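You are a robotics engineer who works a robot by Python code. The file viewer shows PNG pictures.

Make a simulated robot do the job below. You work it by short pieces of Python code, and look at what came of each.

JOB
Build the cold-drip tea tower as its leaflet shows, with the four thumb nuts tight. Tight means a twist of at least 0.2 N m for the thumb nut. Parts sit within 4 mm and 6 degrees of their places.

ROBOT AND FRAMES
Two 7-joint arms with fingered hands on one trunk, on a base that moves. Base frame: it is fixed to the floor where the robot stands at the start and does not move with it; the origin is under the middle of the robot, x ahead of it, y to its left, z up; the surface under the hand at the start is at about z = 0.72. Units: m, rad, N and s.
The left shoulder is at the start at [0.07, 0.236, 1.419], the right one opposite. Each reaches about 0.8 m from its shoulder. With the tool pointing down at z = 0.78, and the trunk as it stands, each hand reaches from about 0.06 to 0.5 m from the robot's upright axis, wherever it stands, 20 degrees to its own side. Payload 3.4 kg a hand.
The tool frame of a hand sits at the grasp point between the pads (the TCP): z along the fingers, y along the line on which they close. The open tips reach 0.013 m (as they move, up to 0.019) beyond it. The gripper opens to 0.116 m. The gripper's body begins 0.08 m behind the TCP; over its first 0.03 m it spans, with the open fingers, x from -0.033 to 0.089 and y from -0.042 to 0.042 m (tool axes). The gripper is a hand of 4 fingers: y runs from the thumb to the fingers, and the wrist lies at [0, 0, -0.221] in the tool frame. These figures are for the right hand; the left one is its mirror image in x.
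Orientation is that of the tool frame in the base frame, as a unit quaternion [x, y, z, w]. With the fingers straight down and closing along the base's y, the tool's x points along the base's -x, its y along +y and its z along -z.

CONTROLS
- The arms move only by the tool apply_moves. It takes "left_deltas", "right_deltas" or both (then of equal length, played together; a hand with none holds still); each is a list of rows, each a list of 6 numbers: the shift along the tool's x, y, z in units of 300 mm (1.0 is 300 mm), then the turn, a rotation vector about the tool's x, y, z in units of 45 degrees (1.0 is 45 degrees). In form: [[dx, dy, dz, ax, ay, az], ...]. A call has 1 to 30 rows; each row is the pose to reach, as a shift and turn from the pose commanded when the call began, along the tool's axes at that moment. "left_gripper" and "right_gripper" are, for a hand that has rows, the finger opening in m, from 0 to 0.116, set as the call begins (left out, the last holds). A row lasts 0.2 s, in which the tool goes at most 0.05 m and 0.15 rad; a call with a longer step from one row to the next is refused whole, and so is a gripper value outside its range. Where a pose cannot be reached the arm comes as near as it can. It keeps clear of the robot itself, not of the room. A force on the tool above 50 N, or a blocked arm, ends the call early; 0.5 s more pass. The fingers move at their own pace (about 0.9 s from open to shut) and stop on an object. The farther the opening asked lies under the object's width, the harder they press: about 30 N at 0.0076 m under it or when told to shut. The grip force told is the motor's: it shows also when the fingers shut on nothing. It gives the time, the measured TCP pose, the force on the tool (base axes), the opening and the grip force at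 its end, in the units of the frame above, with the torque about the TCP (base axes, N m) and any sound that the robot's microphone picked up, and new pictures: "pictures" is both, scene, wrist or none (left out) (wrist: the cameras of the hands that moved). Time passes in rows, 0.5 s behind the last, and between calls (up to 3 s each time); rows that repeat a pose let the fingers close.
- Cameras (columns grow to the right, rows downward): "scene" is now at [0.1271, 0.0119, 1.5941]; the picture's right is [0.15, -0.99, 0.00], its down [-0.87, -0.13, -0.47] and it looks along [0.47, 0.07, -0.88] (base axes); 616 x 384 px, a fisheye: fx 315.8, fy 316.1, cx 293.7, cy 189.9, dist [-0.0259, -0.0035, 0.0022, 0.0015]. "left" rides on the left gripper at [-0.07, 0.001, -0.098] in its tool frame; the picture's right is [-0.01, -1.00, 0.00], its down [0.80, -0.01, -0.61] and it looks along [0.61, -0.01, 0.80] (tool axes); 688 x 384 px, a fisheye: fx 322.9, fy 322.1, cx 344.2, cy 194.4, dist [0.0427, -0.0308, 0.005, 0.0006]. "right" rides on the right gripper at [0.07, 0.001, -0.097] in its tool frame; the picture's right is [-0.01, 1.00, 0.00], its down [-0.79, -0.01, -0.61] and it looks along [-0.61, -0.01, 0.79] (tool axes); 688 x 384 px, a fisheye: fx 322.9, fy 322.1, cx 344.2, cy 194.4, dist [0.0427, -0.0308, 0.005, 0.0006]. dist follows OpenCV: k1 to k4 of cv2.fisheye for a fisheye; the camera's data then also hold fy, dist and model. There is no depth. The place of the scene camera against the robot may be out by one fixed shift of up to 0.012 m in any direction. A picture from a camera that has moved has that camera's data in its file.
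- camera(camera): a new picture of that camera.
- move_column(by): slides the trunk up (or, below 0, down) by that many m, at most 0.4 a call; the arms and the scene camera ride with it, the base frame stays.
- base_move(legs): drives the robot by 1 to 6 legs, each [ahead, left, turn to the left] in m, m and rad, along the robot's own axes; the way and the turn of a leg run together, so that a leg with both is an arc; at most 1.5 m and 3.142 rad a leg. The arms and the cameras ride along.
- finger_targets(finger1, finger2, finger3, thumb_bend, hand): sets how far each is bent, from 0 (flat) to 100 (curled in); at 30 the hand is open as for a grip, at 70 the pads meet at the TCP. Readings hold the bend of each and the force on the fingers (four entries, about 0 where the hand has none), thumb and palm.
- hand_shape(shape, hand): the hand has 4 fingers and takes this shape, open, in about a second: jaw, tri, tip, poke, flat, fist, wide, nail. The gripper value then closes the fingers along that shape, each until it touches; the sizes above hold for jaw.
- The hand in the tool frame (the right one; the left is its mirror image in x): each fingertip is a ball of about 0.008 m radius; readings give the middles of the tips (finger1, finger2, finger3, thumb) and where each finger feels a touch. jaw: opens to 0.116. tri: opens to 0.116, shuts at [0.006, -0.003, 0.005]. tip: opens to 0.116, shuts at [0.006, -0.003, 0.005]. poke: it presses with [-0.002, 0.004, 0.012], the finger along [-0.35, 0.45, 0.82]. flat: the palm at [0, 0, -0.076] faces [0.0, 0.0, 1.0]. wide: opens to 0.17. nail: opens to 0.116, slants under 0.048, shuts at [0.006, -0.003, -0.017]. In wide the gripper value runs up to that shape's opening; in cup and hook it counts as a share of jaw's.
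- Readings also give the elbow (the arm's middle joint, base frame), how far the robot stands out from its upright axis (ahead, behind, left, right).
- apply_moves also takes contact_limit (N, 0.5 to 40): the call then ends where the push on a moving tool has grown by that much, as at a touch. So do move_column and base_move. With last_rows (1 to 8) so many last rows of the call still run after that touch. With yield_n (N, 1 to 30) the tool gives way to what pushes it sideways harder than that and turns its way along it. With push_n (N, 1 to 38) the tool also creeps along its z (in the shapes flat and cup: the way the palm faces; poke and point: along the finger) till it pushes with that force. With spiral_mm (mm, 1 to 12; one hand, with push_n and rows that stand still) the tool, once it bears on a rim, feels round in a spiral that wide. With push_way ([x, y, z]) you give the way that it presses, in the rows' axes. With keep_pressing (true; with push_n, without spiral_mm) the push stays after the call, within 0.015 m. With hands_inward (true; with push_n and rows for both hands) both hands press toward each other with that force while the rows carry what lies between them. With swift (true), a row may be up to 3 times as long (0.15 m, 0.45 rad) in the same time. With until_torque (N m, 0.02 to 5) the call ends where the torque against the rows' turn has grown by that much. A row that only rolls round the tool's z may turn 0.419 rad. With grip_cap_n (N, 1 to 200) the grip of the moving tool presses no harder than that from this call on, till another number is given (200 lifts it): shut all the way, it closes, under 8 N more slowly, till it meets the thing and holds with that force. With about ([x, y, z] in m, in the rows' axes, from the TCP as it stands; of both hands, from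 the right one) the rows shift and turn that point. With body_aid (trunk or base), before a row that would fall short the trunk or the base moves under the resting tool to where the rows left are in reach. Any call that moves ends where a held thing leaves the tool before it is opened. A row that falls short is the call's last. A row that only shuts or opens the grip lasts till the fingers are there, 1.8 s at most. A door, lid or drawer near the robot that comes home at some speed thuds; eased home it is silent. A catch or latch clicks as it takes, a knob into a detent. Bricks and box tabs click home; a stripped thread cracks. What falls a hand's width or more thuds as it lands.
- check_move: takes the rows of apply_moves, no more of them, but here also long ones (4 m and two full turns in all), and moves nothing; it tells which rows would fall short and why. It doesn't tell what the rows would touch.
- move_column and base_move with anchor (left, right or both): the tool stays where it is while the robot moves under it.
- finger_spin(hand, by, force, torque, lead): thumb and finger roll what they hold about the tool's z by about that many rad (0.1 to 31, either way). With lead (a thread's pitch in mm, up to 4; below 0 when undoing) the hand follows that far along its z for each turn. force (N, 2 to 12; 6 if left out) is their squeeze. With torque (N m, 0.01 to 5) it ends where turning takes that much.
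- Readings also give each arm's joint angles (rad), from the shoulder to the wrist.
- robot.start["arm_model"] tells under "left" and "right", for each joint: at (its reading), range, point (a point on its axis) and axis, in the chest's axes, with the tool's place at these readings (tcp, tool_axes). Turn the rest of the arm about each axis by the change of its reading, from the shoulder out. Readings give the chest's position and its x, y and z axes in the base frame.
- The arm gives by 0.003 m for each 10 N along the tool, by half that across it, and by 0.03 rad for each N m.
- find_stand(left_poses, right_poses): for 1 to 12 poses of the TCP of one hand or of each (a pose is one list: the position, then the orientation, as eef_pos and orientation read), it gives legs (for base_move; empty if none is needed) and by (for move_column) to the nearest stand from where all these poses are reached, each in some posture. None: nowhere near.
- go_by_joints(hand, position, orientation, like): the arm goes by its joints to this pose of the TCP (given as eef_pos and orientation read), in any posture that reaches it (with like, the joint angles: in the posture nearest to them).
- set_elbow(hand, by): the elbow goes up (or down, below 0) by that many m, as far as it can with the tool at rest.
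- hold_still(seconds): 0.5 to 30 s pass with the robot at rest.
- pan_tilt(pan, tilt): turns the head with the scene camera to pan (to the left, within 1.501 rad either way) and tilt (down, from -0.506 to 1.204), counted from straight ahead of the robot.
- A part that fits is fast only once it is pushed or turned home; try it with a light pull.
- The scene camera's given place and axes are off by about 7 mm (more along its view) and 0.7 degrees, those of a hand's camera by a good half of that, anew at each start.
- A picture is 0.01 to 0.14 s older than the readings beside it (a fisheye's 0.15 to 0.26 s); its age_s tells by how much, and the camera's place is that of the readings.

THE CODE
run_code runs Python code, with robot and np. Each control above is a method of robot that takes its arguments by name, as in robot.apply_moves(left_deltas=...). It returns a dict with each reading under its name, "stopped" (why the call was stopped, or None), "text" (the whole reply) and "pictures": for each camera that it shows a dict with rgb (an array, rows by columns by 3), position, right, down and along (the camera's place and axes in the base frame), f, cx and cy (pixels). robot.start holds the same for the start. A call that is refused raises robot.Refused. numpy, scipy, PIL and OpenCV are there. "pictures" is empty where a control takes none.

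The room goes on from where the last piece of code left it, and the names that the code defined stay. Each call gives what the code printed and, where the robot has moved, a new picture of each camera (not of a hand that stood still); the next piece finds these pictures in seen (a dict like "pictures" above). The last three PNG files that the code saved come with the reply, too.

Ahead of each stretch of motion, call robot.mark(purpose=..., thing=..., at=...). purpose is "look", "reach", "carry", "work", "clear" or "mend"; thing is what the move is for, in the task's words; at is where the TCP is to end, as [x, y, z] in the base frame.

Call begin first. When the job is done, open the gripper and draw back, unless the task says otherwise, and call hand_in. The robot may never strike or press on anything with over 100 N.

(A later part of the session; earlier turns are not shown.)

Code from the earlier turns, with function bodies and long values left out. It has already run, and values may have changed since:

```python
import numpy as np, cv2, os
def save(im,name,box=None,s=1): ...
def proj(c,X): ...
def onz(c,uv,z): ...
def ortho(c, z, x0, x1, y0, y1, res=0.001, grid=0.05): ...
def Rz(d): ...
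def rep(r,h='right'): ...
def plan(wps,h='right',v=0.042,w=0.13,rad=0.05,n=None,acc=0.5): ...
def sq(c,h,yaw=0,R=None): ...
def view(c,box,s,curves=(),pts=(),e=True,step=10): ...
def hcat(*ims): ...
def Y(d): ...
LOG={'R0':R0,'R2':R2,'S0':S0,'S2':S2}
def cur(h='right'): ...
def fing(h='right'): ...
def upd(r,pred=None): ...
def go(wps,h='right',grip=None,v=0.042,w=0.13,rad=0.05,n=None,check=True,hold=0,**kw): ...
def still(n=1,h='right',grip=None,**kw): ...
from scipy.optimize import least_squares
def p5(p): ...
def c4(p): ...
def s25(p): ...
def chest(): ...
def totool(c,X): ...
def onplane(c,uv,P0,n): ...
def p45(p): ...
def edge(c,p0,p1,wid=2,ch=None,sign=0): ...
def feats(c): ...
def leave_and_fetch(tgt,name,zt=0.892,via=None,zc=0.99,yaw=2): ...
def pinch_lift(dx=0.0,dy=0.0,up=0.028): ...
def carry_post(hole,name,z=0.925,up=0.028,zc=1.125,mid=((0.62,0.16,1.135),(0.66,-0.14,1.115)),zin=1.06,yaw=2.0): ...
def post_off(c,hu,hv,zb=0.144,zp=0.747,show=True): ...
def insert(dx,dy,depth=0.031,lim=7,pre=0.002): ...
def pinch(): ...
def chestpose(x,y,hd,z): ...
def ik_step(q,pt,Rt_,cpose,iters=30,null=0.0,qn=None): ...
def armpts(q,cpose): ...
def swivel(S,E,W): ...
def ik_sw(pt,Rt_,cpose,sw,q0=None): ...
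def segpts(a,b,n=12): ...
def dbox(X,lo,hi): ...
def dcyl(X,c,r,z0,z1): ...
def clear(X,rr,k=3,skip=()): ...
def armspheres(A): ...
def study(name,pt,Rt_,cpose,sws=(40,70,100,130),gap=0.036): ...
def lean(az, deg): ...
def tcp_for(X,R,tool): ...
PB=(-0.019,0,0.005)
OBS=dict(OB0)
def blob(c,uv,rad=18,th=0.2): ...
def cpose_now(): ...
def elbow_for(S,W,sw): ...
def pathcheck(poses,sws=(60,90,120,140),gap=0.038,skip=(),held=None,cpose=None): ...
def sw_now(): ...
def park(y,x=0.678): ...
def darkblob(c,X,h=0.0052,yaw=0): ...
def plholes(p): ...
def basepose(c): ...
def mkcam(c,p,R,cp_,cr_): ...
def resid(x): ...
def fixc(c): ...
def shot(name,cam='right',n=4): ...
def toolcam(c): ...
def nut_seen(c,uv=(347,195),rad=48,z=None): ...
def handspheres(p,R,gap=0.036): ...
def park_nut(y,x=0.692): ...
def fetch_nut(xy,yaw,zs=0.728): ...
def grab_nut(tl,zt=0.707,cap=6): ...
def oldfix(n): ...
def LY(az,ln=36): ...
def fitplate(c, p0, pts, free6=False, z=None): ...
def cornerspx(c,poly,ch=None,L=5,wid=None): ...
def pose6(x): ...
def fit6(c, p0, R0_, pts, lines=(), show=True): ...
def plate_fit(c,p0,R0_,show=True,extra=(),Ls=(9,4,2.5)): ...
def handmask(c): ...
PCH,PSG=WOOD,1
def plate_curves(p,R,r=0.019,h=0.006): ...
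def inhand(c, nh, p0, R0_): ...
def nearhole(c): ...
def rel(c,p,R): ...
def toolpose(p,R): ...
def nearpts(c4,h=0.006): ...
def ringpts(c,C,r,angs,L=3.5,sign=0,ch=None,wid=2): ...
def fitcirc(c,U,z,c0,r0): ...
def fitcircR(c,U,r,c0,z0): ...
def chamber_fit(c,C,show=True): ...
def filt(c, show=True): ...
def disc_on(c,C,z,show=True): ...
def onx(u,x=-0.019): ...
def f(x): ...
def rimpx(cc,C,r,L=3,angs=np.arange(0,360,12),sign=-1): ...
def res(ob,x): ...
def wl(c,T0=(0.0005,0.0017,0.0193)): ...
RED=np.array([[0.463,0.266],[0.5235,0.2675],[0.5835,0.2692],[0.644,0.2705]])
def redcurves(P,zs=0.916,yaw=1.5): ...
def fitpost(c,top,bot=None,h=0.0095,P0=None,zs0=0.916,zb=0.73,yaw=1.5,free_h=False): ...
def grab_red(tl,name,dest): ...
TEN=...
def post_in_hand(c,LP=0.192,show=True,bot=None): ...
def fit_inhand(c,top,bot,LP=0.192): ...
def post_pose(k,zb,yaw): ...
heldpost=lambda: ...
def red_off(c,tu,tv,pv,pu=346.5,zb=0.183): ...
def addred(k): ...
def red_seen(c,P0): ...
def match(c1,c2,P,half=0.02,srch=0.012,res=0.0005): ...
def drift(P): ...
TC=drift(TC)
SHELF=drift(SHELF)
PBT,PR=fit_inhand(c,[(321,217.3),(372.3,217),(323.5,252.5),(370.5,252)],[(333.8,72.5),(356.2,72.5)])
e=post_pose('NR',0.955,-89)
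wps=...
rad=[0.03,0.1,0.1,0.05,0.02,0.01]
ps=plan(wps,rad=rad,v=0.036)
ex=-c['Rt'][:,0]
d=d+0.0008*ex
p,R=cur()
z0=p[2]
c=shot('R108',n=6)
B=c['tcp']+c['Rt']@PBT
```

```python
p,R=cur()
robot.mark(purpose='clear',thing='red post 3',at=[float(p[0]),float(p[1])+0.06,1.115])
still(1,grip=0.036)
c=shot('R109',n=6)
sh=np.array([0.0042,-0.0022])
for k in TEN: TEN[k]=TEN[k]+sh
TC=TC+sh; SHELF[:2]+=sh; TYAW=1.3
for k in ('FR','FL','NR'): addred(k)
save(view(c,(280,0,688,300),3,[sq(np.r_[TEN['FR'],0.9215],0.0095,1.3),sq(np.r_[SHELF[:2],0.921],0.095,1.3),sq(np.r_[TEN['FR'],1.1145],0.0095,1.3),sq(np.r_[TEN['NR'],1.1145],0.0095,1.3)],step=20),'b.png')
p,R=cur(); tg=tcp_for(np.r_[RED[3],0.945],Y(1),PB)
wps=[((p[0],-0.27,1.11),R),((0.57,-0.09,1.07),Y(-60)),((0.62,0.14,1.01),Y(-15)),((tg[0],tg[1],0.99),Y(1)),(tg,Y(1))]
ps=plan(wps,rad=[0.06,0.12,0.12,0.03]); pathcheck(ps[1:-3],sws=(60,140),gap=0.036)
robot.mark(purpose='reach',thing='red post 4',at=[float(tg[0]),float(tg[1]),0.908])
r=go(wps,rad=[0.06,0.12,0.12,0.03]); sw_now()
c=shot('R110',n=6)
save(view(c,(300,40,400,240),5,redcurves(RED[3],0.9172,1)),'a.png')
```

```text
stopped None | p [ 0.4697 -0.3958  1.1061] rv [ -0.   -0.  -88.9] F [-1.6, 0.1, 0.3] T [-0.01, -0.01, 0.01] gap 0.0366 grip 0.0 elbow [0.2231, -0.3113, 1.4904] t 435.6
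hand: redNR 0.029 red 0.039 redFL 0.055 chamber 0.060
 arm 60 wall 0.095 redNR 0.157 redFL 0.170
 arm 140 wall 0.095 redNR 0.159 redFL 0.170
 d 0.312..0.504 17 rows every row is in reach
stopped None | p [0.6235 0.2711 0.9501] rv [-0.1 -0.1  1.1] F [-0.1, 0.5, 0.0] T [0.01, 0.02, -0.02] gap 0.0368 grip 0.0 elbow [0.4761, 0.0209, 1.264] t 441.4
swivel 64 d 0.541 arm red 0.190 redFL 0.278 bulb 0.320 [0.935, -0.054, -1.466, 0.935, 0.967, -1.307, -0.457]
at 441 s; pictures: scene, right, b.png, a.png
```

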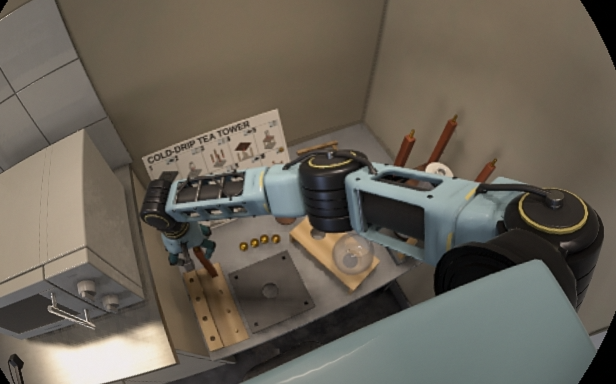

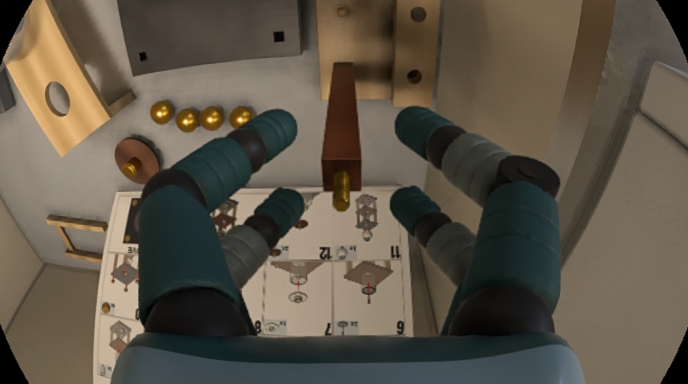

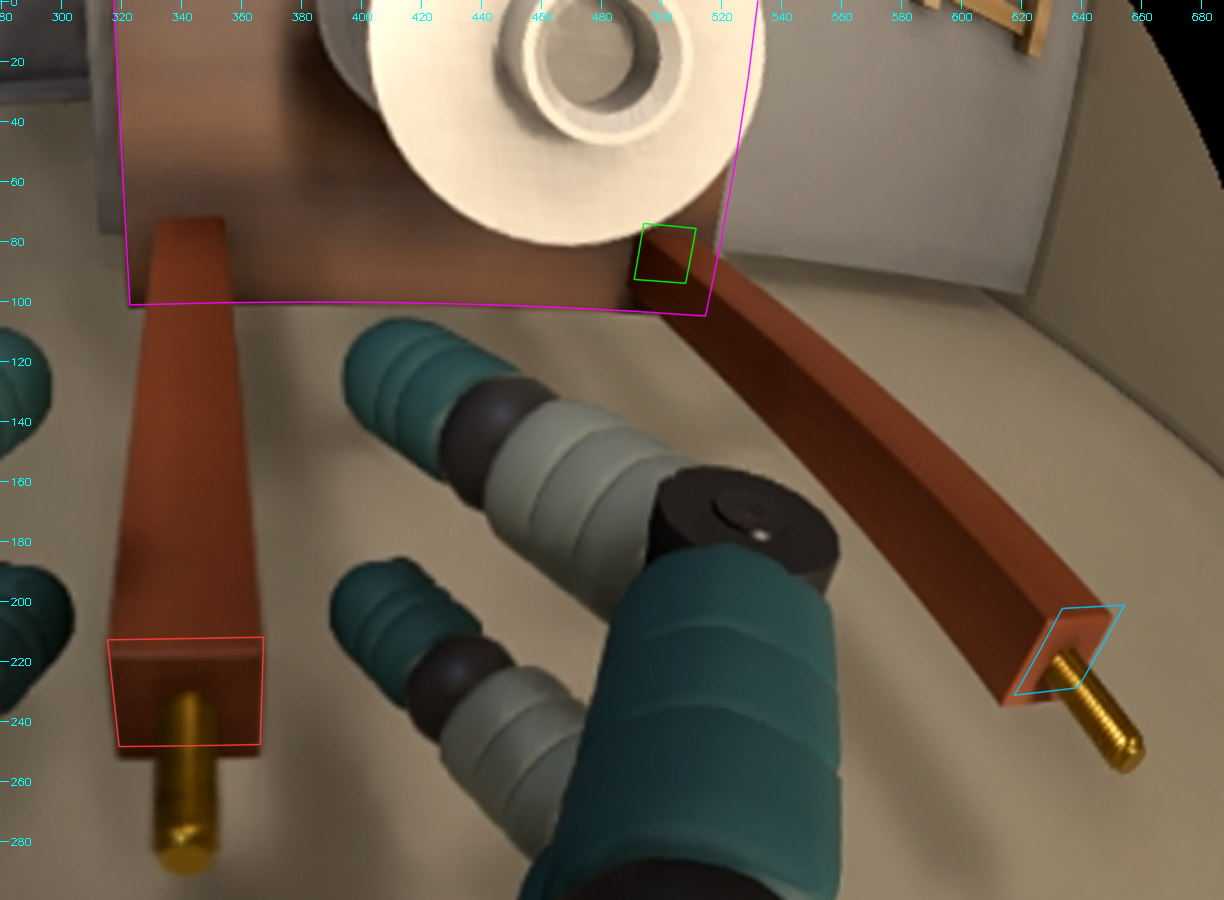

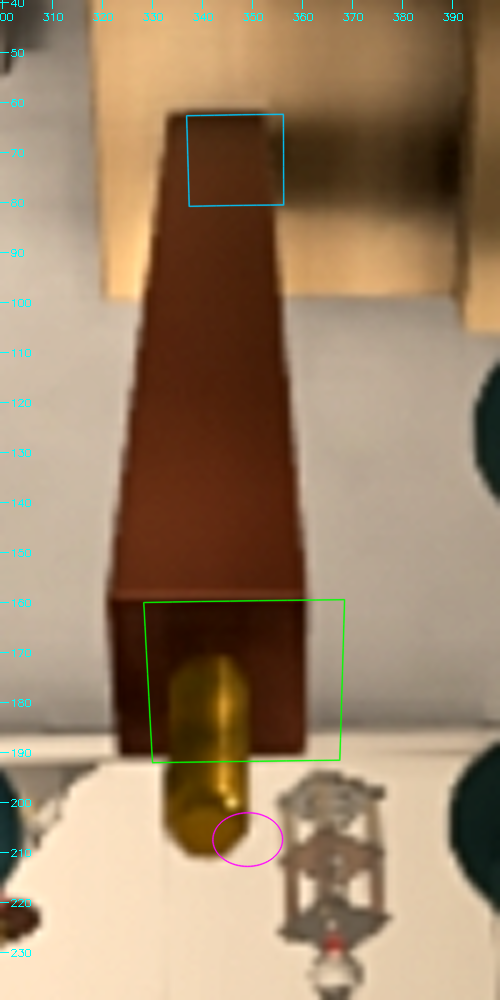

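```python
x=fitpost(c,[(321.2,158.5),(361.2,158.3),(323.2,190.3),(360.6,190)],[(333,62),(352.5,62)],P0=RED[3],zb=0.725,yaw=1.0)
X=onz(c,[(341.5,174.7)],0.9172)[0]; print(X)
grab_red(totool(c,X)[0],'red post 4',tcp_for(np.r_[TEN['NL'],1.10],Y(-88.7),PB))
c=shot('R111',n=6)
save(view(c,(290,50,410,290),4),'a.png')
```

```text
[0.643  0.2687 0.915  0.0095] [ 0.1  0.2 -0.4 -0.2  0.2  0.1 -0.2 -0.1  0.5  0.1  0.  -0.3  0. ] tool [-0.0194 -0.0028  0.0352]
[0.6414 0.2687 0.9172]
stopped None | p [0.6221 0.2682 0.9087] rv [-0.1 -0.1  1.1] F [-1.1, -0.3, 0.6] T [0.02, -0.01, -0.01] gap 0.0368 grip 0.1 elbow [0.4624, 0.0392, 1.258] t 443.0
stopped None | p [0.6219 0.2687 0.9093] rv [-0.1 -0.1  1.1] F [0.4, -0.1, -0.6] T [0.04, 0.0, -0.01] gap 0.0141 grip 16.9 elbow [0.4595, 0.0374, 1.2587] t 448.8
[0.0, 14.8, 14.8, 0.0, 0.1, 0.1]
[None, [-0.0192, 0.0099, 0.0034], [-0.0198, -0.0095, 0.0042], None] [[0.0184, 0.0029, 0.0002], [-0.0189, 0.015, 0.0039], [-0.0194, -0.0153, 0.0044], [0.0176, -0.0074, 0.0008]]
stopped None | p [0.6221 0.2692 0.9394] rv [-0.1 -0.2  1.1] F [0.2, -0.3, 0.2] T [-0.01, 0.01, 0.04] gap 0.0141 grip 16.3 elbow [0.4711, 0.022, 1.2617] t 450.8
at 451 s; pictures: scene, right, a.png
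```

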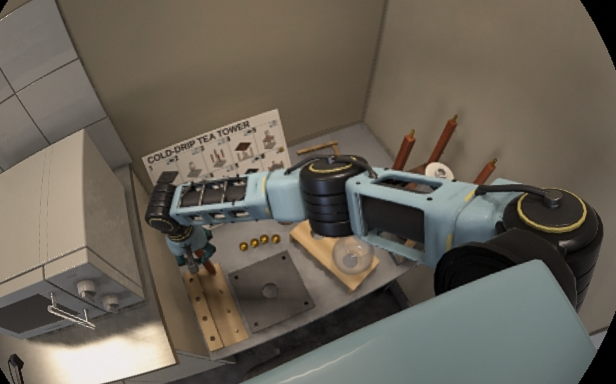

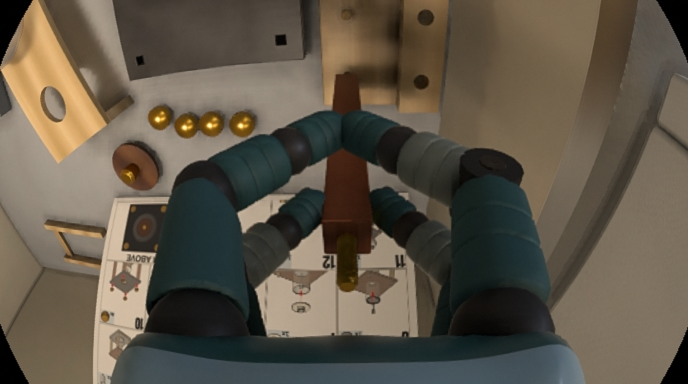

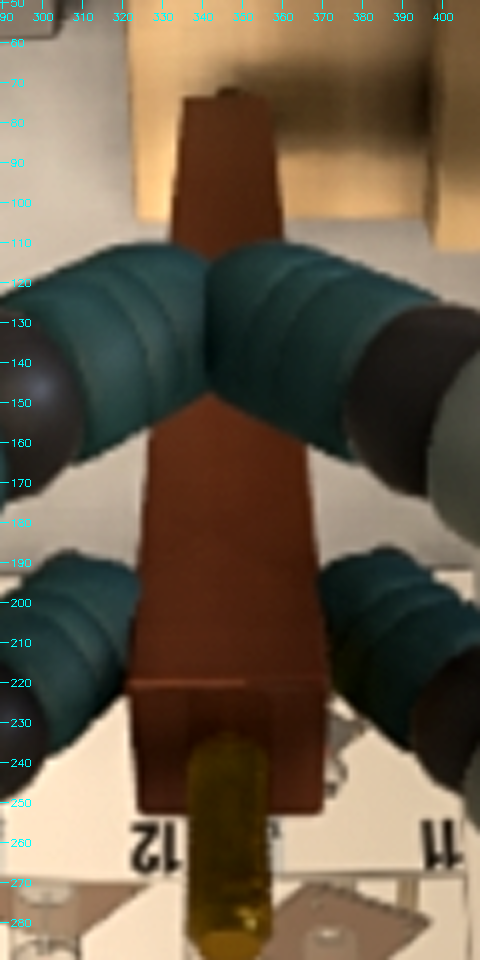

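```python
PBT,PR=fit_inhand(c,[(321.7,220.3),(371.7,220),(324,253.3),(369.7,253)],[(335,73.8),(357.3,73.8)])
OBS.pop('red'); p,R=cur(); W={}
for yw in (-88.7,1.3):
    e=post_pose('NL',0.955,yw); f_=lambda a_:Y(1.1+(yw-1.1)*a_); print(e[0])
    W[yw]=[((p[0]-0.003,0.232,0.975),f_(0.03)),((0.595,0.06,1.115),f_(0.4)),((0.565,-0.11,1.152),f_(0.72)),((e[0][0],e[0][1],1.152),e[1]),e]
    ps=plan(W[yw],rad=[0.03,0.1,0.1,0.012],v=0.038); pathcheck(ps,sws=(60,140),gap=0.014,held=heldpost())
```

```text
top [-0.0219 -0.0004 -0.0064] bottom [-0.0204  0.0004  0.1856] tilt [-0.23  0.43] [-0.2 -0.  -0.3 -0.3  0.5  0.3  0.   0.1  0.5  0.1 -0.4 -0.2]
[ 0.4653 -0.2403  1.1404]
hand: redFL 0.089 chamber 0.116 redNR 0.135 redFR 0.174
held: postNL 0.013 dark 0.027 shelf 0.030 chamber 0.052
 arm 60 wall 0.155 redFL 0.171 redNR 0.177
 arm 140 wall 0.167 redFL 0.226 redNR 0.240
 d 0.286..0.536 19 rows every row is in reach
[ 0.4436 -0.2623  1.1404]
hand: redFL 0.091 redNR 0.102 chamber 0.116 wall 0.169
held: postNL 0.013 dark 0.027 shelf 0.030 chamber 0.052
 arm 60 wall 0.155 redFL 0.171 redNR 0.177
 arm 140 wall 0.169 redNR 0.228 redFL 0.228
 d 0.282..0.536 20 rows every row is in reach
at 451 s; pictures: scene
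```

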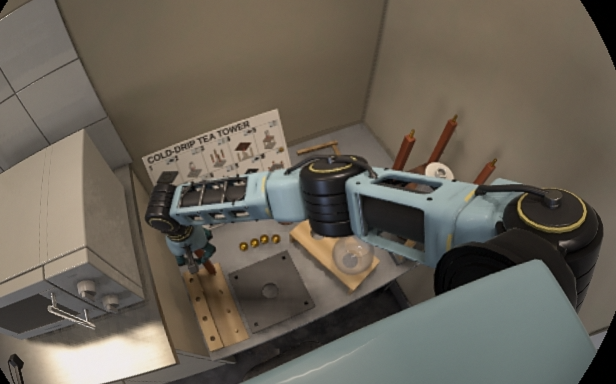

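```python
r=go(W[-88.7],rad=[0.03,0.1,0.1,0.012],v=0.038); sw_now()
c=shot('R112',n=8)
B=c['tcp']+c['Rt']@PBT
save(hcat(view(c,(315,45,380,110),9,[sq(B,0.0095,1.3),sq(np.r_[TEN['NL'],0.9186],0.006,1.3),sq(np.r_[TEN['NL'],0.939],0.00475,1.3)]),view(c,(315,45,380,110),9)),'a.png')
```

```text
stopped None | p [ 0.4654 -0.2414  1.1395] rv [ -0.6   0.  -88.8] F [-0.3, 0.3, -0.6] T [0.02, 0.03, 0.01] gap 0.0141 grip 16.1 elbow [0.2082, -0.3012, 1.5123] t 455.8
swivel 118 d 0.290 arm wall 0.133 redFL 0.226 redNR 0.236 [0.798, 2.112, -1.257, 2.299, 1.613, -1.058, 0.316]
at 456 s; pictures: scene, right, a.png
```

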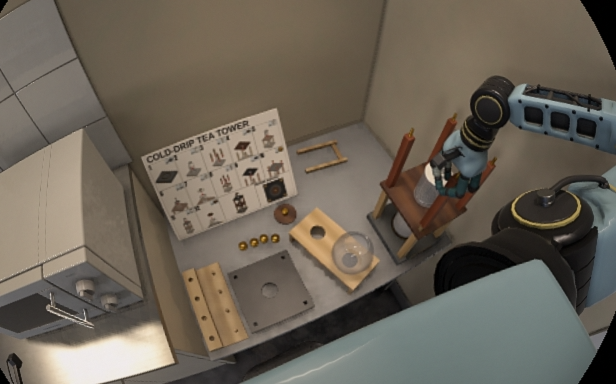

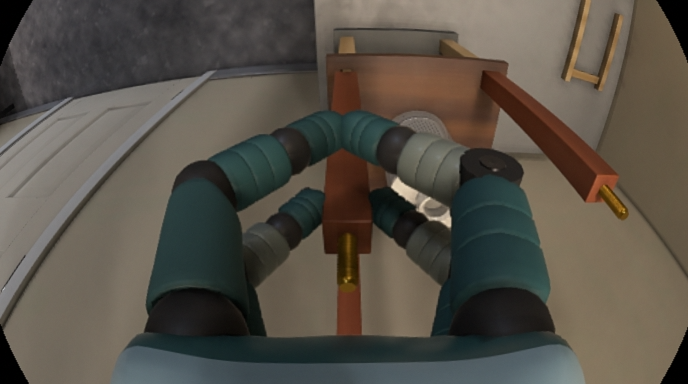

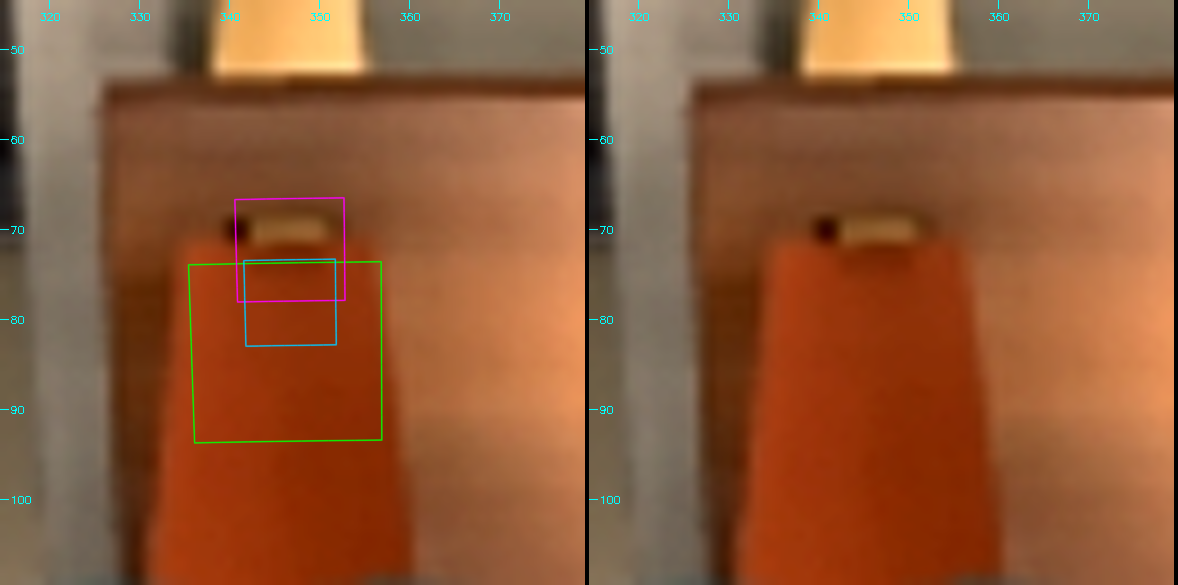

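```python
ex=-c['Rt'][:,0].copy(); ex[2]=0
T=onz(c,[(346.7,68.6)],0.9186)[0]+0.0056*ex; Pc=onz(c,[(345.45,71.3)],c['tcp'][2]-0.184)[0]+0.0095*ex; d=T-Pc; print(T,Pc,d)
p,R=cur(); z0=p[2]
r=go([(p+[d[0],d[1],-0.006],R),(p+[d[0],d[1],-0.041],R)],v=0.003,rad=0.001,contact_limit=5); print('went down',z0-cur()[0][2])
c=shot('R113',n=6)
save(hcat(view(c,(315,45,380,110),9),view(c,(290,180,410,310),4.5)),'a.png')
```

```text
[ 0.4654 -0.2639  0.9186] [ 0.4644 -0.2602  0.9555] [ 0.001  -0.0037 -0.0369]
stopped stopped in row 15 (right hand): the force on the tool changed by as much as was asked; the commanded pose now lies on the row's line, as far along as the tool got | p [ 0.4654 -0.246   1.1085] rv [ -0.8   0.1 -88.9] F [-0.8, 0.2, 3.4] T [-0.07, 0.02, 0.01] gap 0.0142 grip 16.4 elbow [0.2218, -0.3068, 1.5041] t 459.3
went down 0.031025307126158808
at 459 s; pictures: scene, right, a.png
```

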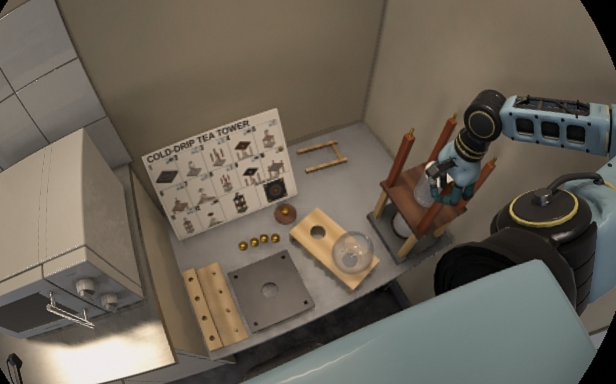

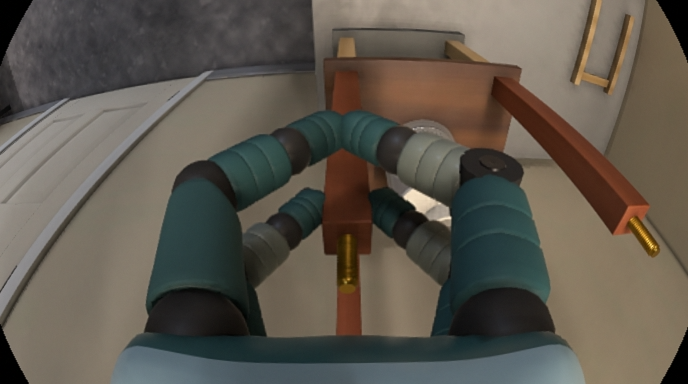

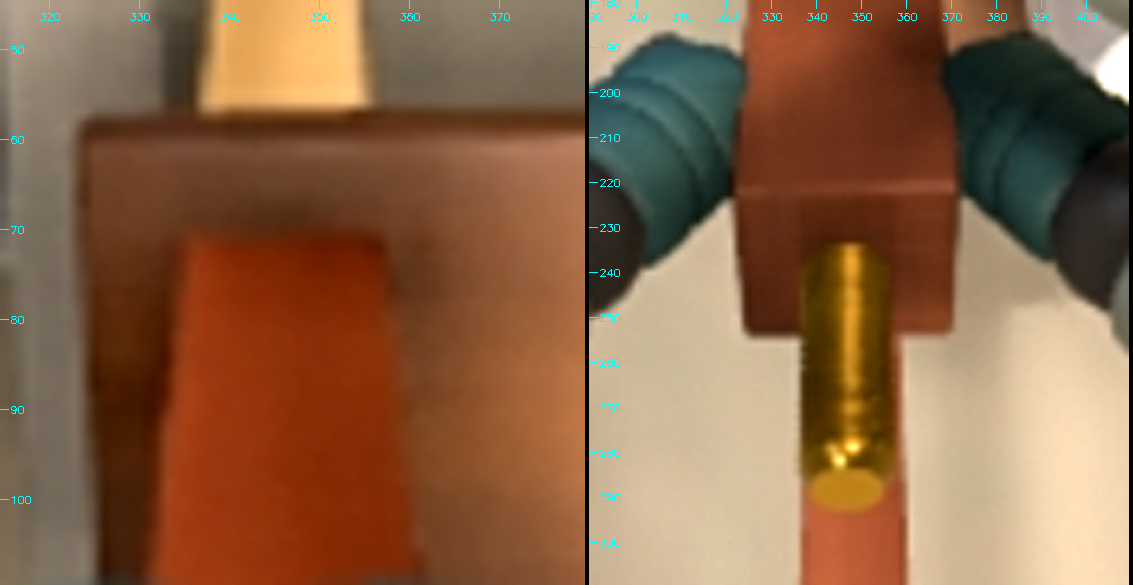

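```python
p,R=cur()
robot.mark(purpose='clear',thing='red post 4',at=[float(p[0]),float(p[1])+0.06,1.115])
still(1,grip=0.036); addred('NL')
c=shot('R114',n=8)
ims=[]
for n in ('R98','R103','R109','R114'):
    cc=LOG[n]; ims.append(ortho(cc,0.921,*[v for v in (0,0,0,0)],0.0002,0) if False else view(cc,(315,45,380,112),6))
save(hcat(*ims),'a.png')
save(hcat(*[view(LOG[n],(310,205,385,300),5) for n in ('R98','R103','R109','R114')]),'b.png')
```

```text
stopped None | p [ 0.4657 -0.2459  1.1085] rv [ -0.7   0.2 -88.9] F [-0.6, 0.3, 0.5] T [-0.03, -0.02, 0.01] gap 0.0355 grip 0.0 elbow [0.2251, -0.3066, 1.4996] t 460.4
at 461 s; pictures: scene, right, a.png, b.png
```

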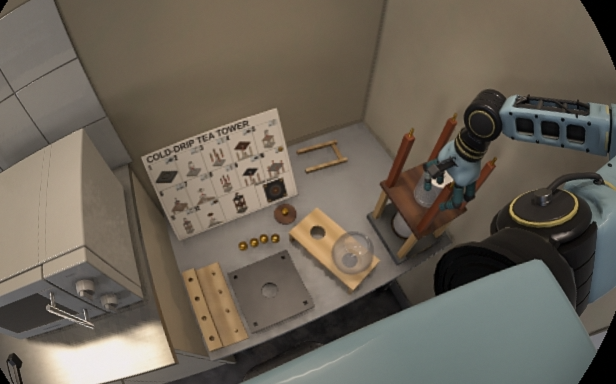

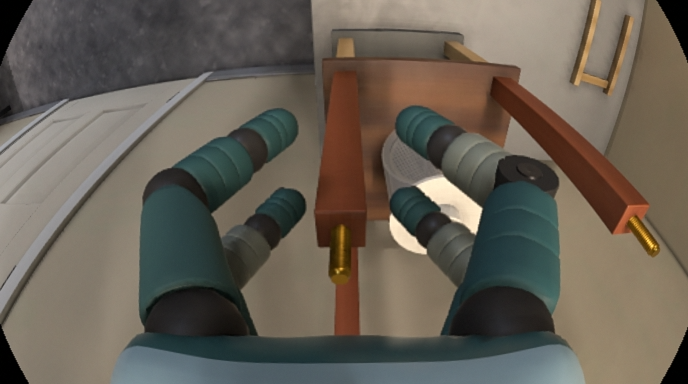

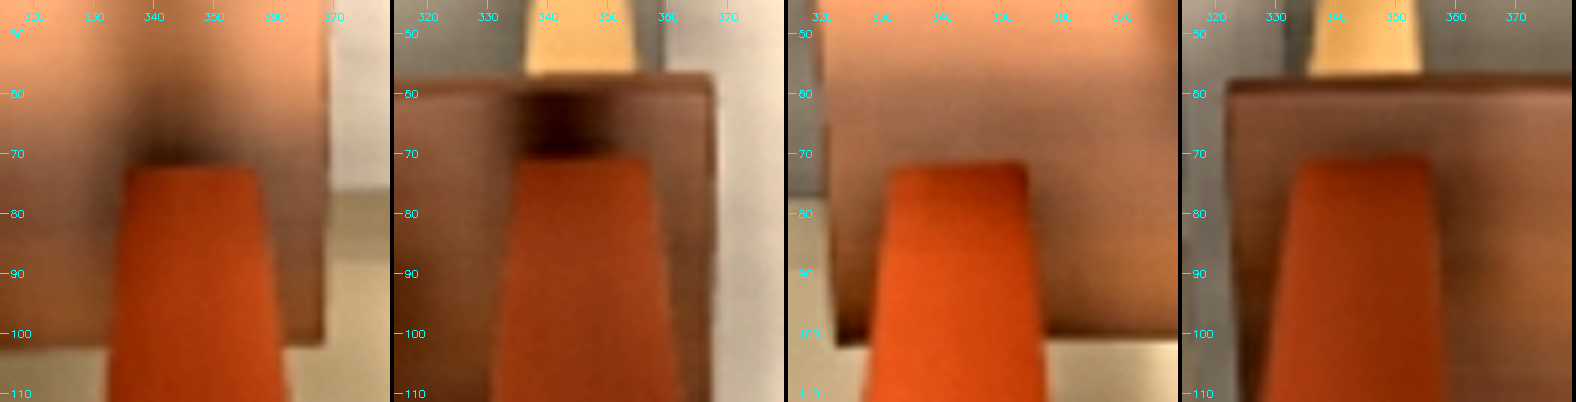

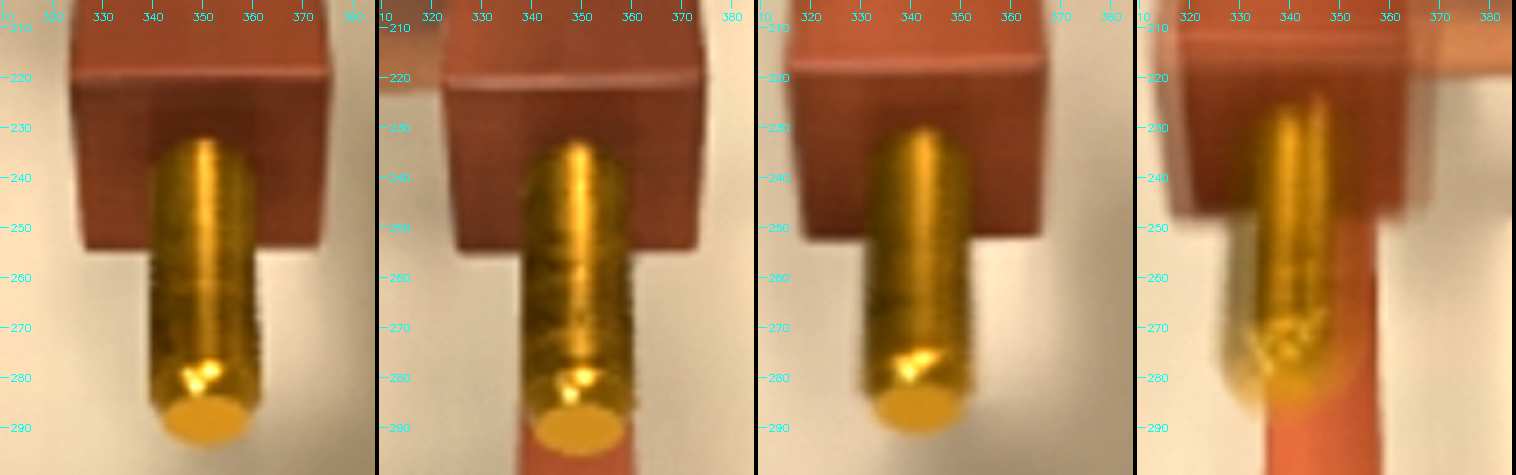

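```python
c=shot('R114',n=8)
save(hcat(view(c,(315,45,380,112),6),view(c,(305,195,385,300),5)),'a.png')
RD=(1,-1.2,-0.3)
def offs(cc,pl,pr,pv,su,sv,sx,sy):
    z=0.921; ex=-cc['Rt'][:,0].copy(); ex[2]=0
    Pc=onz(cc,[((pl+pr)/2,pv)],z)[0]+0.0095*ex
    E1=onz(cc,[(su,pv)],z)[0]; E2=onz(cc,[((pl+pr)/2,sv)],z)[0]; Rr=Rz(1.4)
    dx=(Rr.T@(Pc-E1))[0]+sx*0.02; dy=(Rr.T@(Pc-E2))[1]+sy*0.02
    return np.round([dx*1000,dy*1000],1),Pc
print('FR',offs(LOG['R98'],335.4,357.7,72.5,368.9,102.2,1,-1))
print('FL',offs(LOG['R103'],334.8,357,71,367.8,59.6,1,1))
print('NR',offs(LOG['R109'],331.8,354,71.8,321.0,101.5,-1,-1))
print('NL',offs(c,334,356.2,70.8,322,59.7,-1,1))
for n,u in (('R98',(350.5,238)),('R103',(349,238.7)),('R109',(342,236))): print(n,onz(LOG[n],[u],1.1145))
```

```text
FR (array([ 0.3, -0.9]), array([ 0.6211, -0.4081,  0.921 ]))
FL (array([0.8, 0.1]), array([ 0.6152, -0.258 ,  0.921 ]))
NR (array([-0.8, -1. ]), array([ 0.4685, -0.4141,  0.921 ]))
NL (array([0.6, 0.2]), array([ 0.4637, -0.2651,  0.921 ]))
R98 [[ 0.6215 -0.407   1.1145]]
R103 [[ 0.6157 -0.2585  1.1145]]
R109 [[ 0.4688 -0.4129  1.1145]]
at 461 s; pictures: a.png
```

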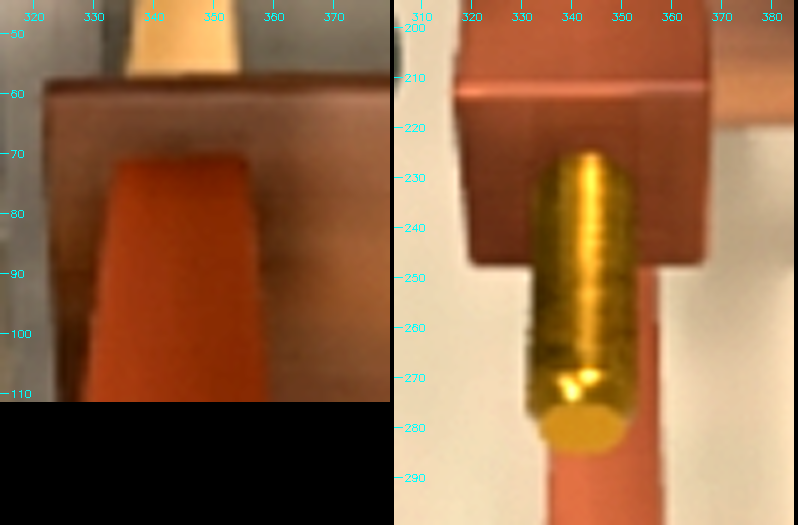

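```python
def linefit(cc,A,B,n=14,L=3,sign=0,ch=None,z=0.921):
    P=[]
    for t in np.linspace(0,1,n):
        M=np.r_[np.array(A)*(1-t)+np.array(B)*t,z]; u=proj(cc,M)[0]; u2=proj(cc,M+np.r_[(np.array(B)-A)*0.01,0])[0]; dd=(u2-u)/np.linalg.norm(u2-u); nn=np.array([-dd[1],dd[0]])
        P.append(edge(cc,u-L*nn,u+L*nn,2,ch,sign))
    X=onz(cc,np.array(P),z)[:,:2]; m=X.mean(0); v=np.linalg.svd(X-m)[2][0]; return m,(np.degrees(np.arctan2(v[1],v[0]))+45)%90-45,np.std((X-m)@[-v[1],v[0]])
S_=SHELF[:2]; cn=lambda a_,b_:S_+Rz(1.3)[:2,:2]@[a_,b_]
for n in ('R107','R108','R109'): print(n,linefit(LOG[n],cn(-0.055,-0.095),cn(0.055,-0.095),L=4))
for n in ('R112','R113','R114'): print(n,linefit(LOG[n],cn(-0.055,0.095),cn(0.06,0.095),L=5,sign=0),linefit(LOG[n],cn(-0.09,0.095),cn(0.09,0.095),L=2.5,sign=1))
DP=np.array([0.531,0.136,0.742]); ims=[]
for n in ('R82','R68','R110','R106'):
    cc=LOG[n]; u=proj(cc,DP+[0.05,-0.06,0])[0]; ims.append(cv2.resize(view(cc,(u[0]-50,max(0,u[1]-50),u[0]+50,max(100,u[1]+50)),4),(390,390)))
save(hcat(*ims),'a.png')
```

```text
R107 (array([ 0.5439, -0.4329]), np.float64(1.928614167632766), np.float64(0.00025102581291917294))
R108 (array([ 0.5439, -0.4319]), np.float64(1.8076410072596616), np.float64(0.00021223820272793544))
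R109 (array([ 0.5438, -0.4311]), np.float64(2.066187809487417), np.float64(0.0008812212954123792))
R112 (array([ 0.542 , -0.2419]), np.float64(3.167755171741156), np.float64(0.0008258188789278774)) (array([ 0.5395, -0.2422]), np.float64(1.244056172452531), np.float64(0.001060205629060582))
R113 (array([ 0.5421, -0.2431]), np.float64(3.2069919591270306), np.float64(0.0008574206170800603)) (array([ 0.5396, -0.2421]), np.float64(0.242008825904378), np.float64(0.0013777183705811578))
R114 (array([ 0.542 , -0.2424]), np.float64(2.7446830061497494), np.float64(0.001286626516662912)) (array([ 0.5395, -0.2421]), np.float64(0.0768919516020361), np.float64(0.0012155367611284863))
at 461 s; pictures: a.png
```

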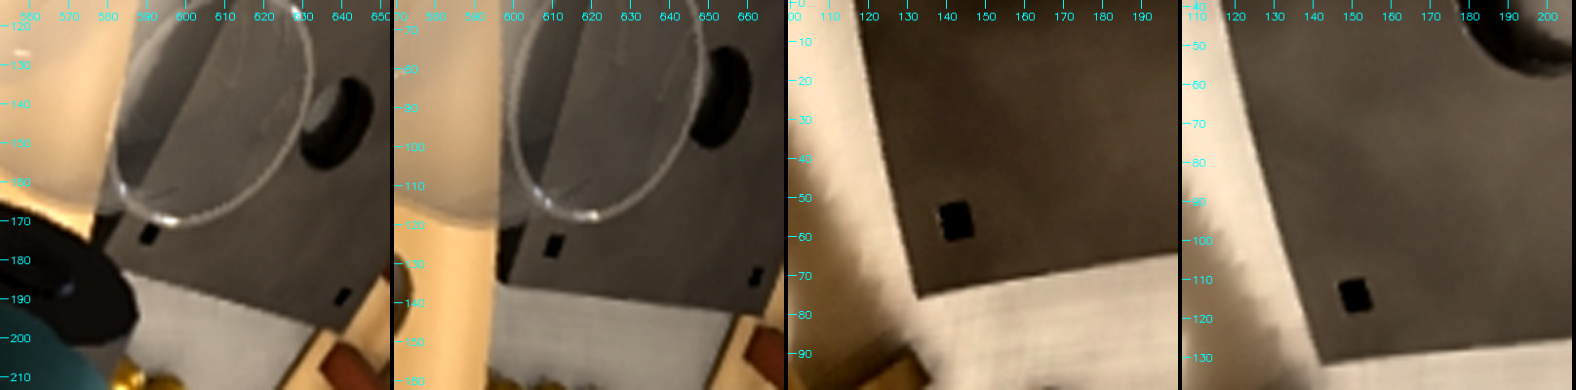

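```python
DP=np.array([0.531,0.137,0.742]); RP=Y(-90.5)
tg=DP-RP@np.array([-0.021,-0.059,0]); tg[2]=0.865; print(tg)
p,R=cur()
wps=[((p[0]+0.01,p[1]+0.07,1.10),R),((0.56,-0.02,1.02),Y(-90)),((tg[0],tg[1],0.93),RP),(tg,RP)]
ps=plan(wps,rad=[0.03,0.12,0.05]); pathcheck(ps[1:],sws=(60,140),gap=0.095)
robot.mark(purpose='reach',thing='dark top plate',at=[float(tg[0]),float(tg[1]),0.742])
r=go(wps,rad=[0.03,0.12,0.05],grip=0.096); sw_now(); fing()
c=shot('R115',n=6)
save(view(c,(0,0,688,384),2,plate_curves(DP,Rz(1.6),0.022,0.0052),step=50),'a.png')
print(PCH,PSG)
```

```text
[0.5902 0.1575 0.865 ]
hand: redNL 0.042 redFL 0.070 chamber 0.099 bulb 0.104
 arm 60 redNL 0.080 wall 0.167 redFL 0.177
 arm 140 redNL 0.155 wall 0.155 redFL 0.192
 d 0.275..0.514 14 rows every row is in reach
stopped None | p [0.5906 0.1587 0.8645] rv [  0.1  -0.1 -90.4] F [-0.3, 0.4, 0.0] T [0.03, -0.01, 0.02] gap 0.0974 grip 0.1 elbow [0.4392, -0.0754, 1.2168] t 465.2
swivel 62 d 0.511 arm redNL 0.147 redFL 0.207 bulb 0.224 [0.689, 0.272, -1.393, 1.183, 0.785, -1.192, 1.091]
{'right_finger_gap': 0.0974, 'right_shape': 'tri', 'right_bend': [37.0, 37.0, 37.0, 36.0], 'right_finger forces': [0.0, 0.0, 0.0, 0.0, 0.1, 0.1], 'right_fingertips': [[0.0189, 0.0559, 0.0045], [-0.0185, 0.0552, 0.005], [-0.0187, -0.0562, 0.0048], [0.0176, -0.0554, 0.0044]], 'right_touch': [None, [-0.0187, 0.0105, 0.0034], [-0.0194, -0.0109, 0.004], None]}
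(1, 0, -1) 1
at 465 s; pictures: scene, right, a.png
```

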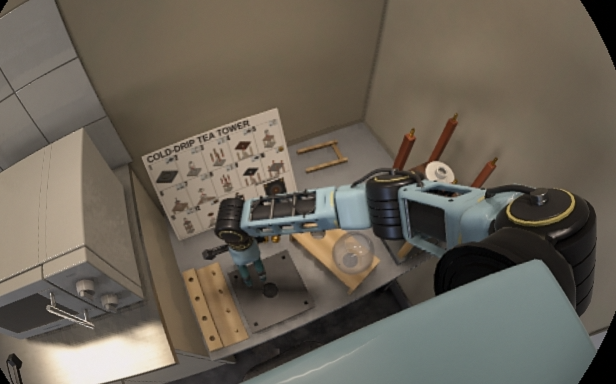

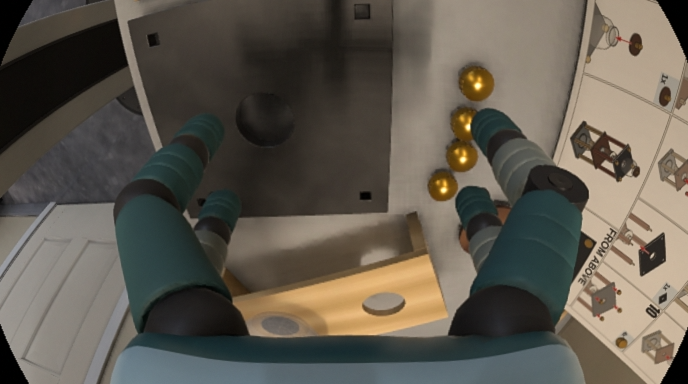

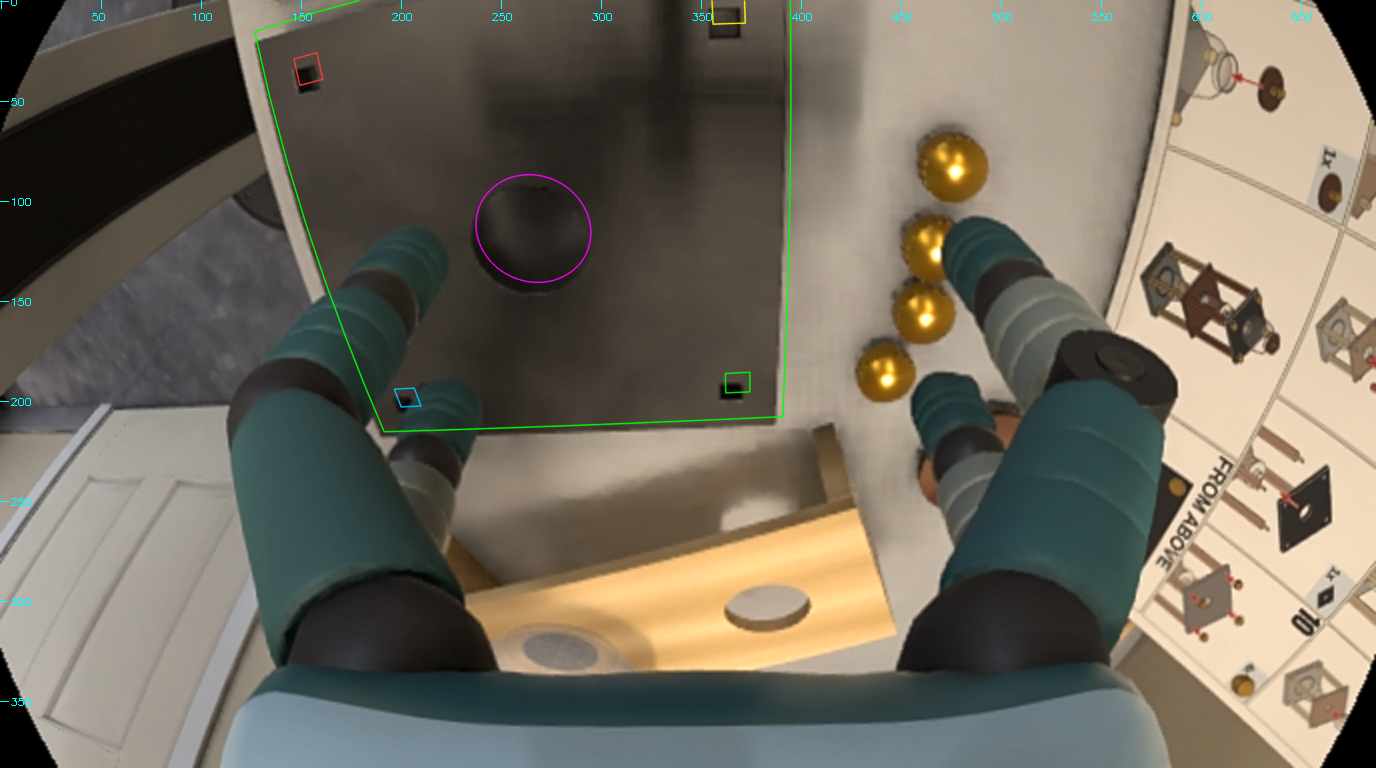

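```python
PCH=(0.33,0.33,0.33); PSG=-1
pd,Rd=plate_fit(c,DP+[-0.002,-0.004,0],Rz(1.2),Ls=(5,3,2.5))
for n in ('R105','R106','R110','R111','R99','R100'):
    print(n,end=' '); plate_fit(LOG[n],pd,Rd,Ls=(5,3,2.5))
U=ringpts(c,pd,0.022,np.arange(0,360,10),3,0); print(fitcirc(c,U,pd[2],pd[:2],0.022))
save(hcat(view(c,(215,70,315,165),6,plate_curves(pd,Rd,0.022,0.0052)),view(c,(340,0,400,40),8,plate_curves(pd,Rd,0.022,0.0052))),'a.png')
```

```text
plate p [0.5291 0.1321 0.7415] ZYX [1.03 0.34 0.09] n 56 0 med res 0.10 | in tool [-0.027  -0.0617  0.1228]
R105 plate p [0.5354 0.1326 0.7327] ZYX [ 1.11  0.5  -1.24] n 46 0 med res 0.06 | in tool [ 0.0283 -0.1341  0.2561]
R106 plate p [0.5328 0.1366 0.7416] ZYX [ 0.59  1.15 -2.52] n 51 0 med res 0.13 | in tool [ 0.0321 -0.1316  0.1962]
R110 plate p [0.5316 0.136  0.7415] ZYX [ 1.13  0.6  -2.61] n 40 0 med res 0.09 | in tool [ 0.0947 -0.1333  0.2086]
R111 plate p [0.5327 0.1315 0.7391] ZYX [ 2.   -0.61  1.06] n 41 0 med res 0.05 | in tool [ 0.0925 -0.1357  0.2003]
R99 plate p [0.5293 0.1365 0.7415] ZYX [ 3.6  -2.28  0.85] n 53 0 med res 0.12 | in tool [-0.0283 -0.1324  0.2059]
R100 plate p [0.5259 0.1354 0.738 ] ZYX [ 5.5  -4.61 -2.28] n 43 0 med res 0.06 | in tool [-0.0228 -0.1328  0.198 ]
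(array([0.5287, 0.1325, 0.0226]), np.float64(0.00018883004927091468))
at 465 s; pictures: a.png
```

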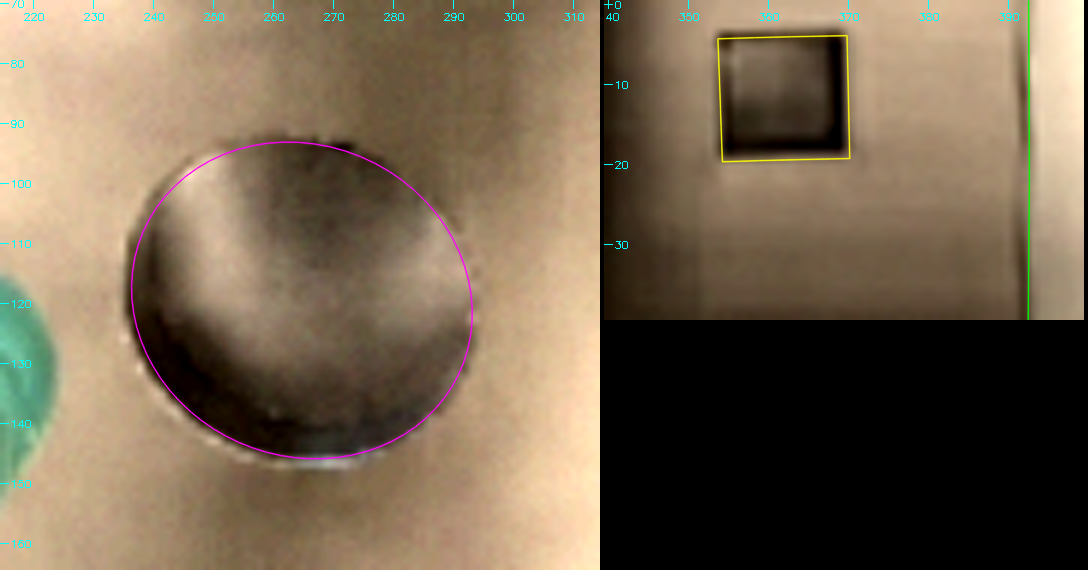

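```python
def shelf_fit(cc,p0,yaw0,z=0.9205,L=3.5,show=True):
    HM=handmask(cc); pts=[]
    x=np.array([p0[0],p0[1],yaw0],float)
    RDc=cc['rgb'].astype(float); red=(RDc[...,0]>2.0*RDc[...,1])
    red=cv2.dilate(red.astype(np.uint8),np.ones((9,9),np.uint8))>0
    for it in range(2):
        pts=[]; Rr=Rz(x[2])
        for k,nrm in enumerate([(1,0),(0,1),(-1,0),(0,-1)]):
            nrm=np.array(nrm,float); tg_=np.array([-nrm[1],nrm[0]])
            for t in np.linspace(-0.09,0.09,37):
                M=np.r_[x[:2],z]+Rr@np.r_[0.095*nrm+t*tg_,0]
                zz=z
                if (cc['position']-M)@(Rr@np.r_[nrm,0])>0: zz=z-0.012; M[2]=zz
                u=proj(cc,M)[0]
                if not(8<u[0]<680 and 8<u[1]<320) or HM[int(u[1]),int(u[0])] or red[int(u[1]),int(u[0])]: continue
                u2=proj(cc,M+Rr@np.r_[tg_*0.002,0])[0]; dd=(u2-u)/np.linalg.norm(u2-u); nn=np.array([-dd[1],dd[0]])
                if (proj(cc,M+Rr@np.r_[nrm*0.002,0])[0]-u)@nn<0: nn=-nn
                q=edge(cc,u-L*nn,u+L*nn,2,(0,0.5,0.5),1); pts.append((k,nrm,onz(cc,[q],zz)[0][:2]))
        f=lambda y:np.array([((Rz(y[2])[:2,:2].T@(P-y[:2]))@n_-0.095-y[3])*1000 for k,n_,P in pts]+[y[3]*500])
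        s=least_squares(f,np.r_[x,0],loss='cauchy',f_scale=0.4,x_scale=[0.001,0.001,0.5,0.001]); x=s.x[:3]
    if show: print(s.x.round(4),np.bincount([k for k,_,_ in pts],minlength=4),np.median(abs(s.fun)).round(2))
    return x
for n in ('R96','R97','R98','R101','R102','R103'): print(n,end=' '); shelf_fit(LOG[n],(0.5416,-0.3358),1.5)
for n in ('R107','R108','R109','R112','R113','R114'): print(n,end=' '); shelf_fit(LOG[n],(0.5415,-0.337),1.6)
```

```text
R96 [ 0.5433 -0.3365  2.1602 -0.0013] [16  0 20 37] 0.18
R97 [ 0.5433 -0.3368  1.9474 -0.0011] [17  0 21 23] 0.2
R98 [ 0.5446 -0.3364  2.0383 -0.0008] [17  0 21 18] 0.24
R101 [ 0.5424 -0.3364  2.0922 -0.0002] [ 9 37 18  0] 0.13
R102 [ 0.5439 -0.3362  2.0897 -0.0007] [ 7 37 20  4] 0.15
R103 [ 0.5435 -0.3353  2.0796 -0.0008] [16 37 14  5] 0.14
R107 [ 0.5392 -0.3381  1.9491  0.    ] [16  0 17 29] 0.28
R108 [ 0.5404 -0.3382  2.4064 -0.0009] [16  0 16 20] 0.25
R109 [ 0.5414 -0.3351  1.9804  0.0009] [16  0 17 16] 0.41
R112 [ 0.5419 -0.3369  1.8198 -0.0009] [17 37  8  4] 0.22
R113 [ 0.5408 -0.3381  1.9703 -0.0009] [14 37  7  4] 0.18
R114 [ 0.5409 -0.3382  1.9109 -0.0005] [16 37 33  7] 0.26
at 465 s; pictures: none, as the robot has not moved
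```

```python
for n in ('R61','R62','R67','R68','R69','R80','R81','R82','R83','R91','R92','R93'): print(n,end=' '); shelf_fit(LOG[n],(0.5416,-0.3358),1.5,z=0.9195)
r=upd(robot.move_column(by=-0.07)); rep(r); print(chest()[0])
r=upd(robot.finger_targets(finger1=37,finger2=37,finger3=37,thumb_bend=100,hand='right'),cur()); fing()
c=shot('R116',n=6); pd,Rd=plate_fit(c,pd,Rd,Ls=(5,3,2.5))
save(view(c,(0,0,688,384),2,plate_curves(pd,Rd,0.0226,0.0052),step=50),'a.png')
```

```text
R61 [ 0.5423 -0.3354  2.0374 -0.0005] [26 19 36  1] 0.26
R62 [ 0.5431 -0.3345  2.0694 -0.0004] [22 14 32 18] 0.17
R67 [ 0.541  -0.3338  2.1505 -0.0012] [32 23  0 14] 0.24
R68 [ 0.5419 -0.335   2.1273 -0.0008] [32 23  0 16] 0.2
R69 [ 0.5423 -0.3344  2.2813 -0.0008] [30 15  0 12] 0.19
R80 [ 0.5412 -0.3353  2.0128 -0.0012] [34 33  0 29] 0.16
R81 [ 0.5443 -0.3356  2.032  -0.0006] [26 28  0 24] 0.21
R82 [ 0.5417 -0.3352  2.2152 -0.0011] [17 26  2 16] 0.15
R83 [ 0.5424 -0.3353  2.1556 -0.0006] [18 27  2 17] 0.17
R91 [ 0.542  -0.3354  1.9367 -0.0006] [11 34  0 21] 0.22
R92 [ 0.5424 -0.3351  2.0937 -0.0003] [ 2 35  0 21] 0.15
R93 [ 0.5432 -0.3343  2.1132 -0.0005] [10 30  0 18] 0.26
stopped None | p [0.5916 0.1586 0.7934] rv [  0.3  -0.3 -90.3] F [-0.9, -0.1, -0.3] T [-0.02, 0.01, 0.0] gap 0.0974 grip 0.1 elbow [0.4447, -0.0785, 1.1485] t 466.8
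[0.1716 0.1842 1.3523]
{'right_finger_gap': 0.0268, 'right_shape': 'fingers', 'right_bend': [37.0, 37.0, 37.0, 99.0], 'right_finger forces': [0.0, 0.0, 0.0, 0.0, 0.1, 0.0], 'right_fingertips': [[0.0189, 0.0559, 0.0045], [-0.0185, 0.0552, 0.005], [-0.0187, -0.0562, 0.0048], [0.0182, 0.023, -0.0211]], 'right_touch': [None, [-0.0187, 0.0105, 0.0034], [-0.0194, -0.0109, 0.004], None]}
plate p [0.53   0.1333 0.7412] ZYX [ 1.15  0.13 -0.06] n 60 0 med res 0.14 | in tool [-0.0254 -0.0618  0.0518]
at 468 s; pictures: scene, right, left, a.png
```

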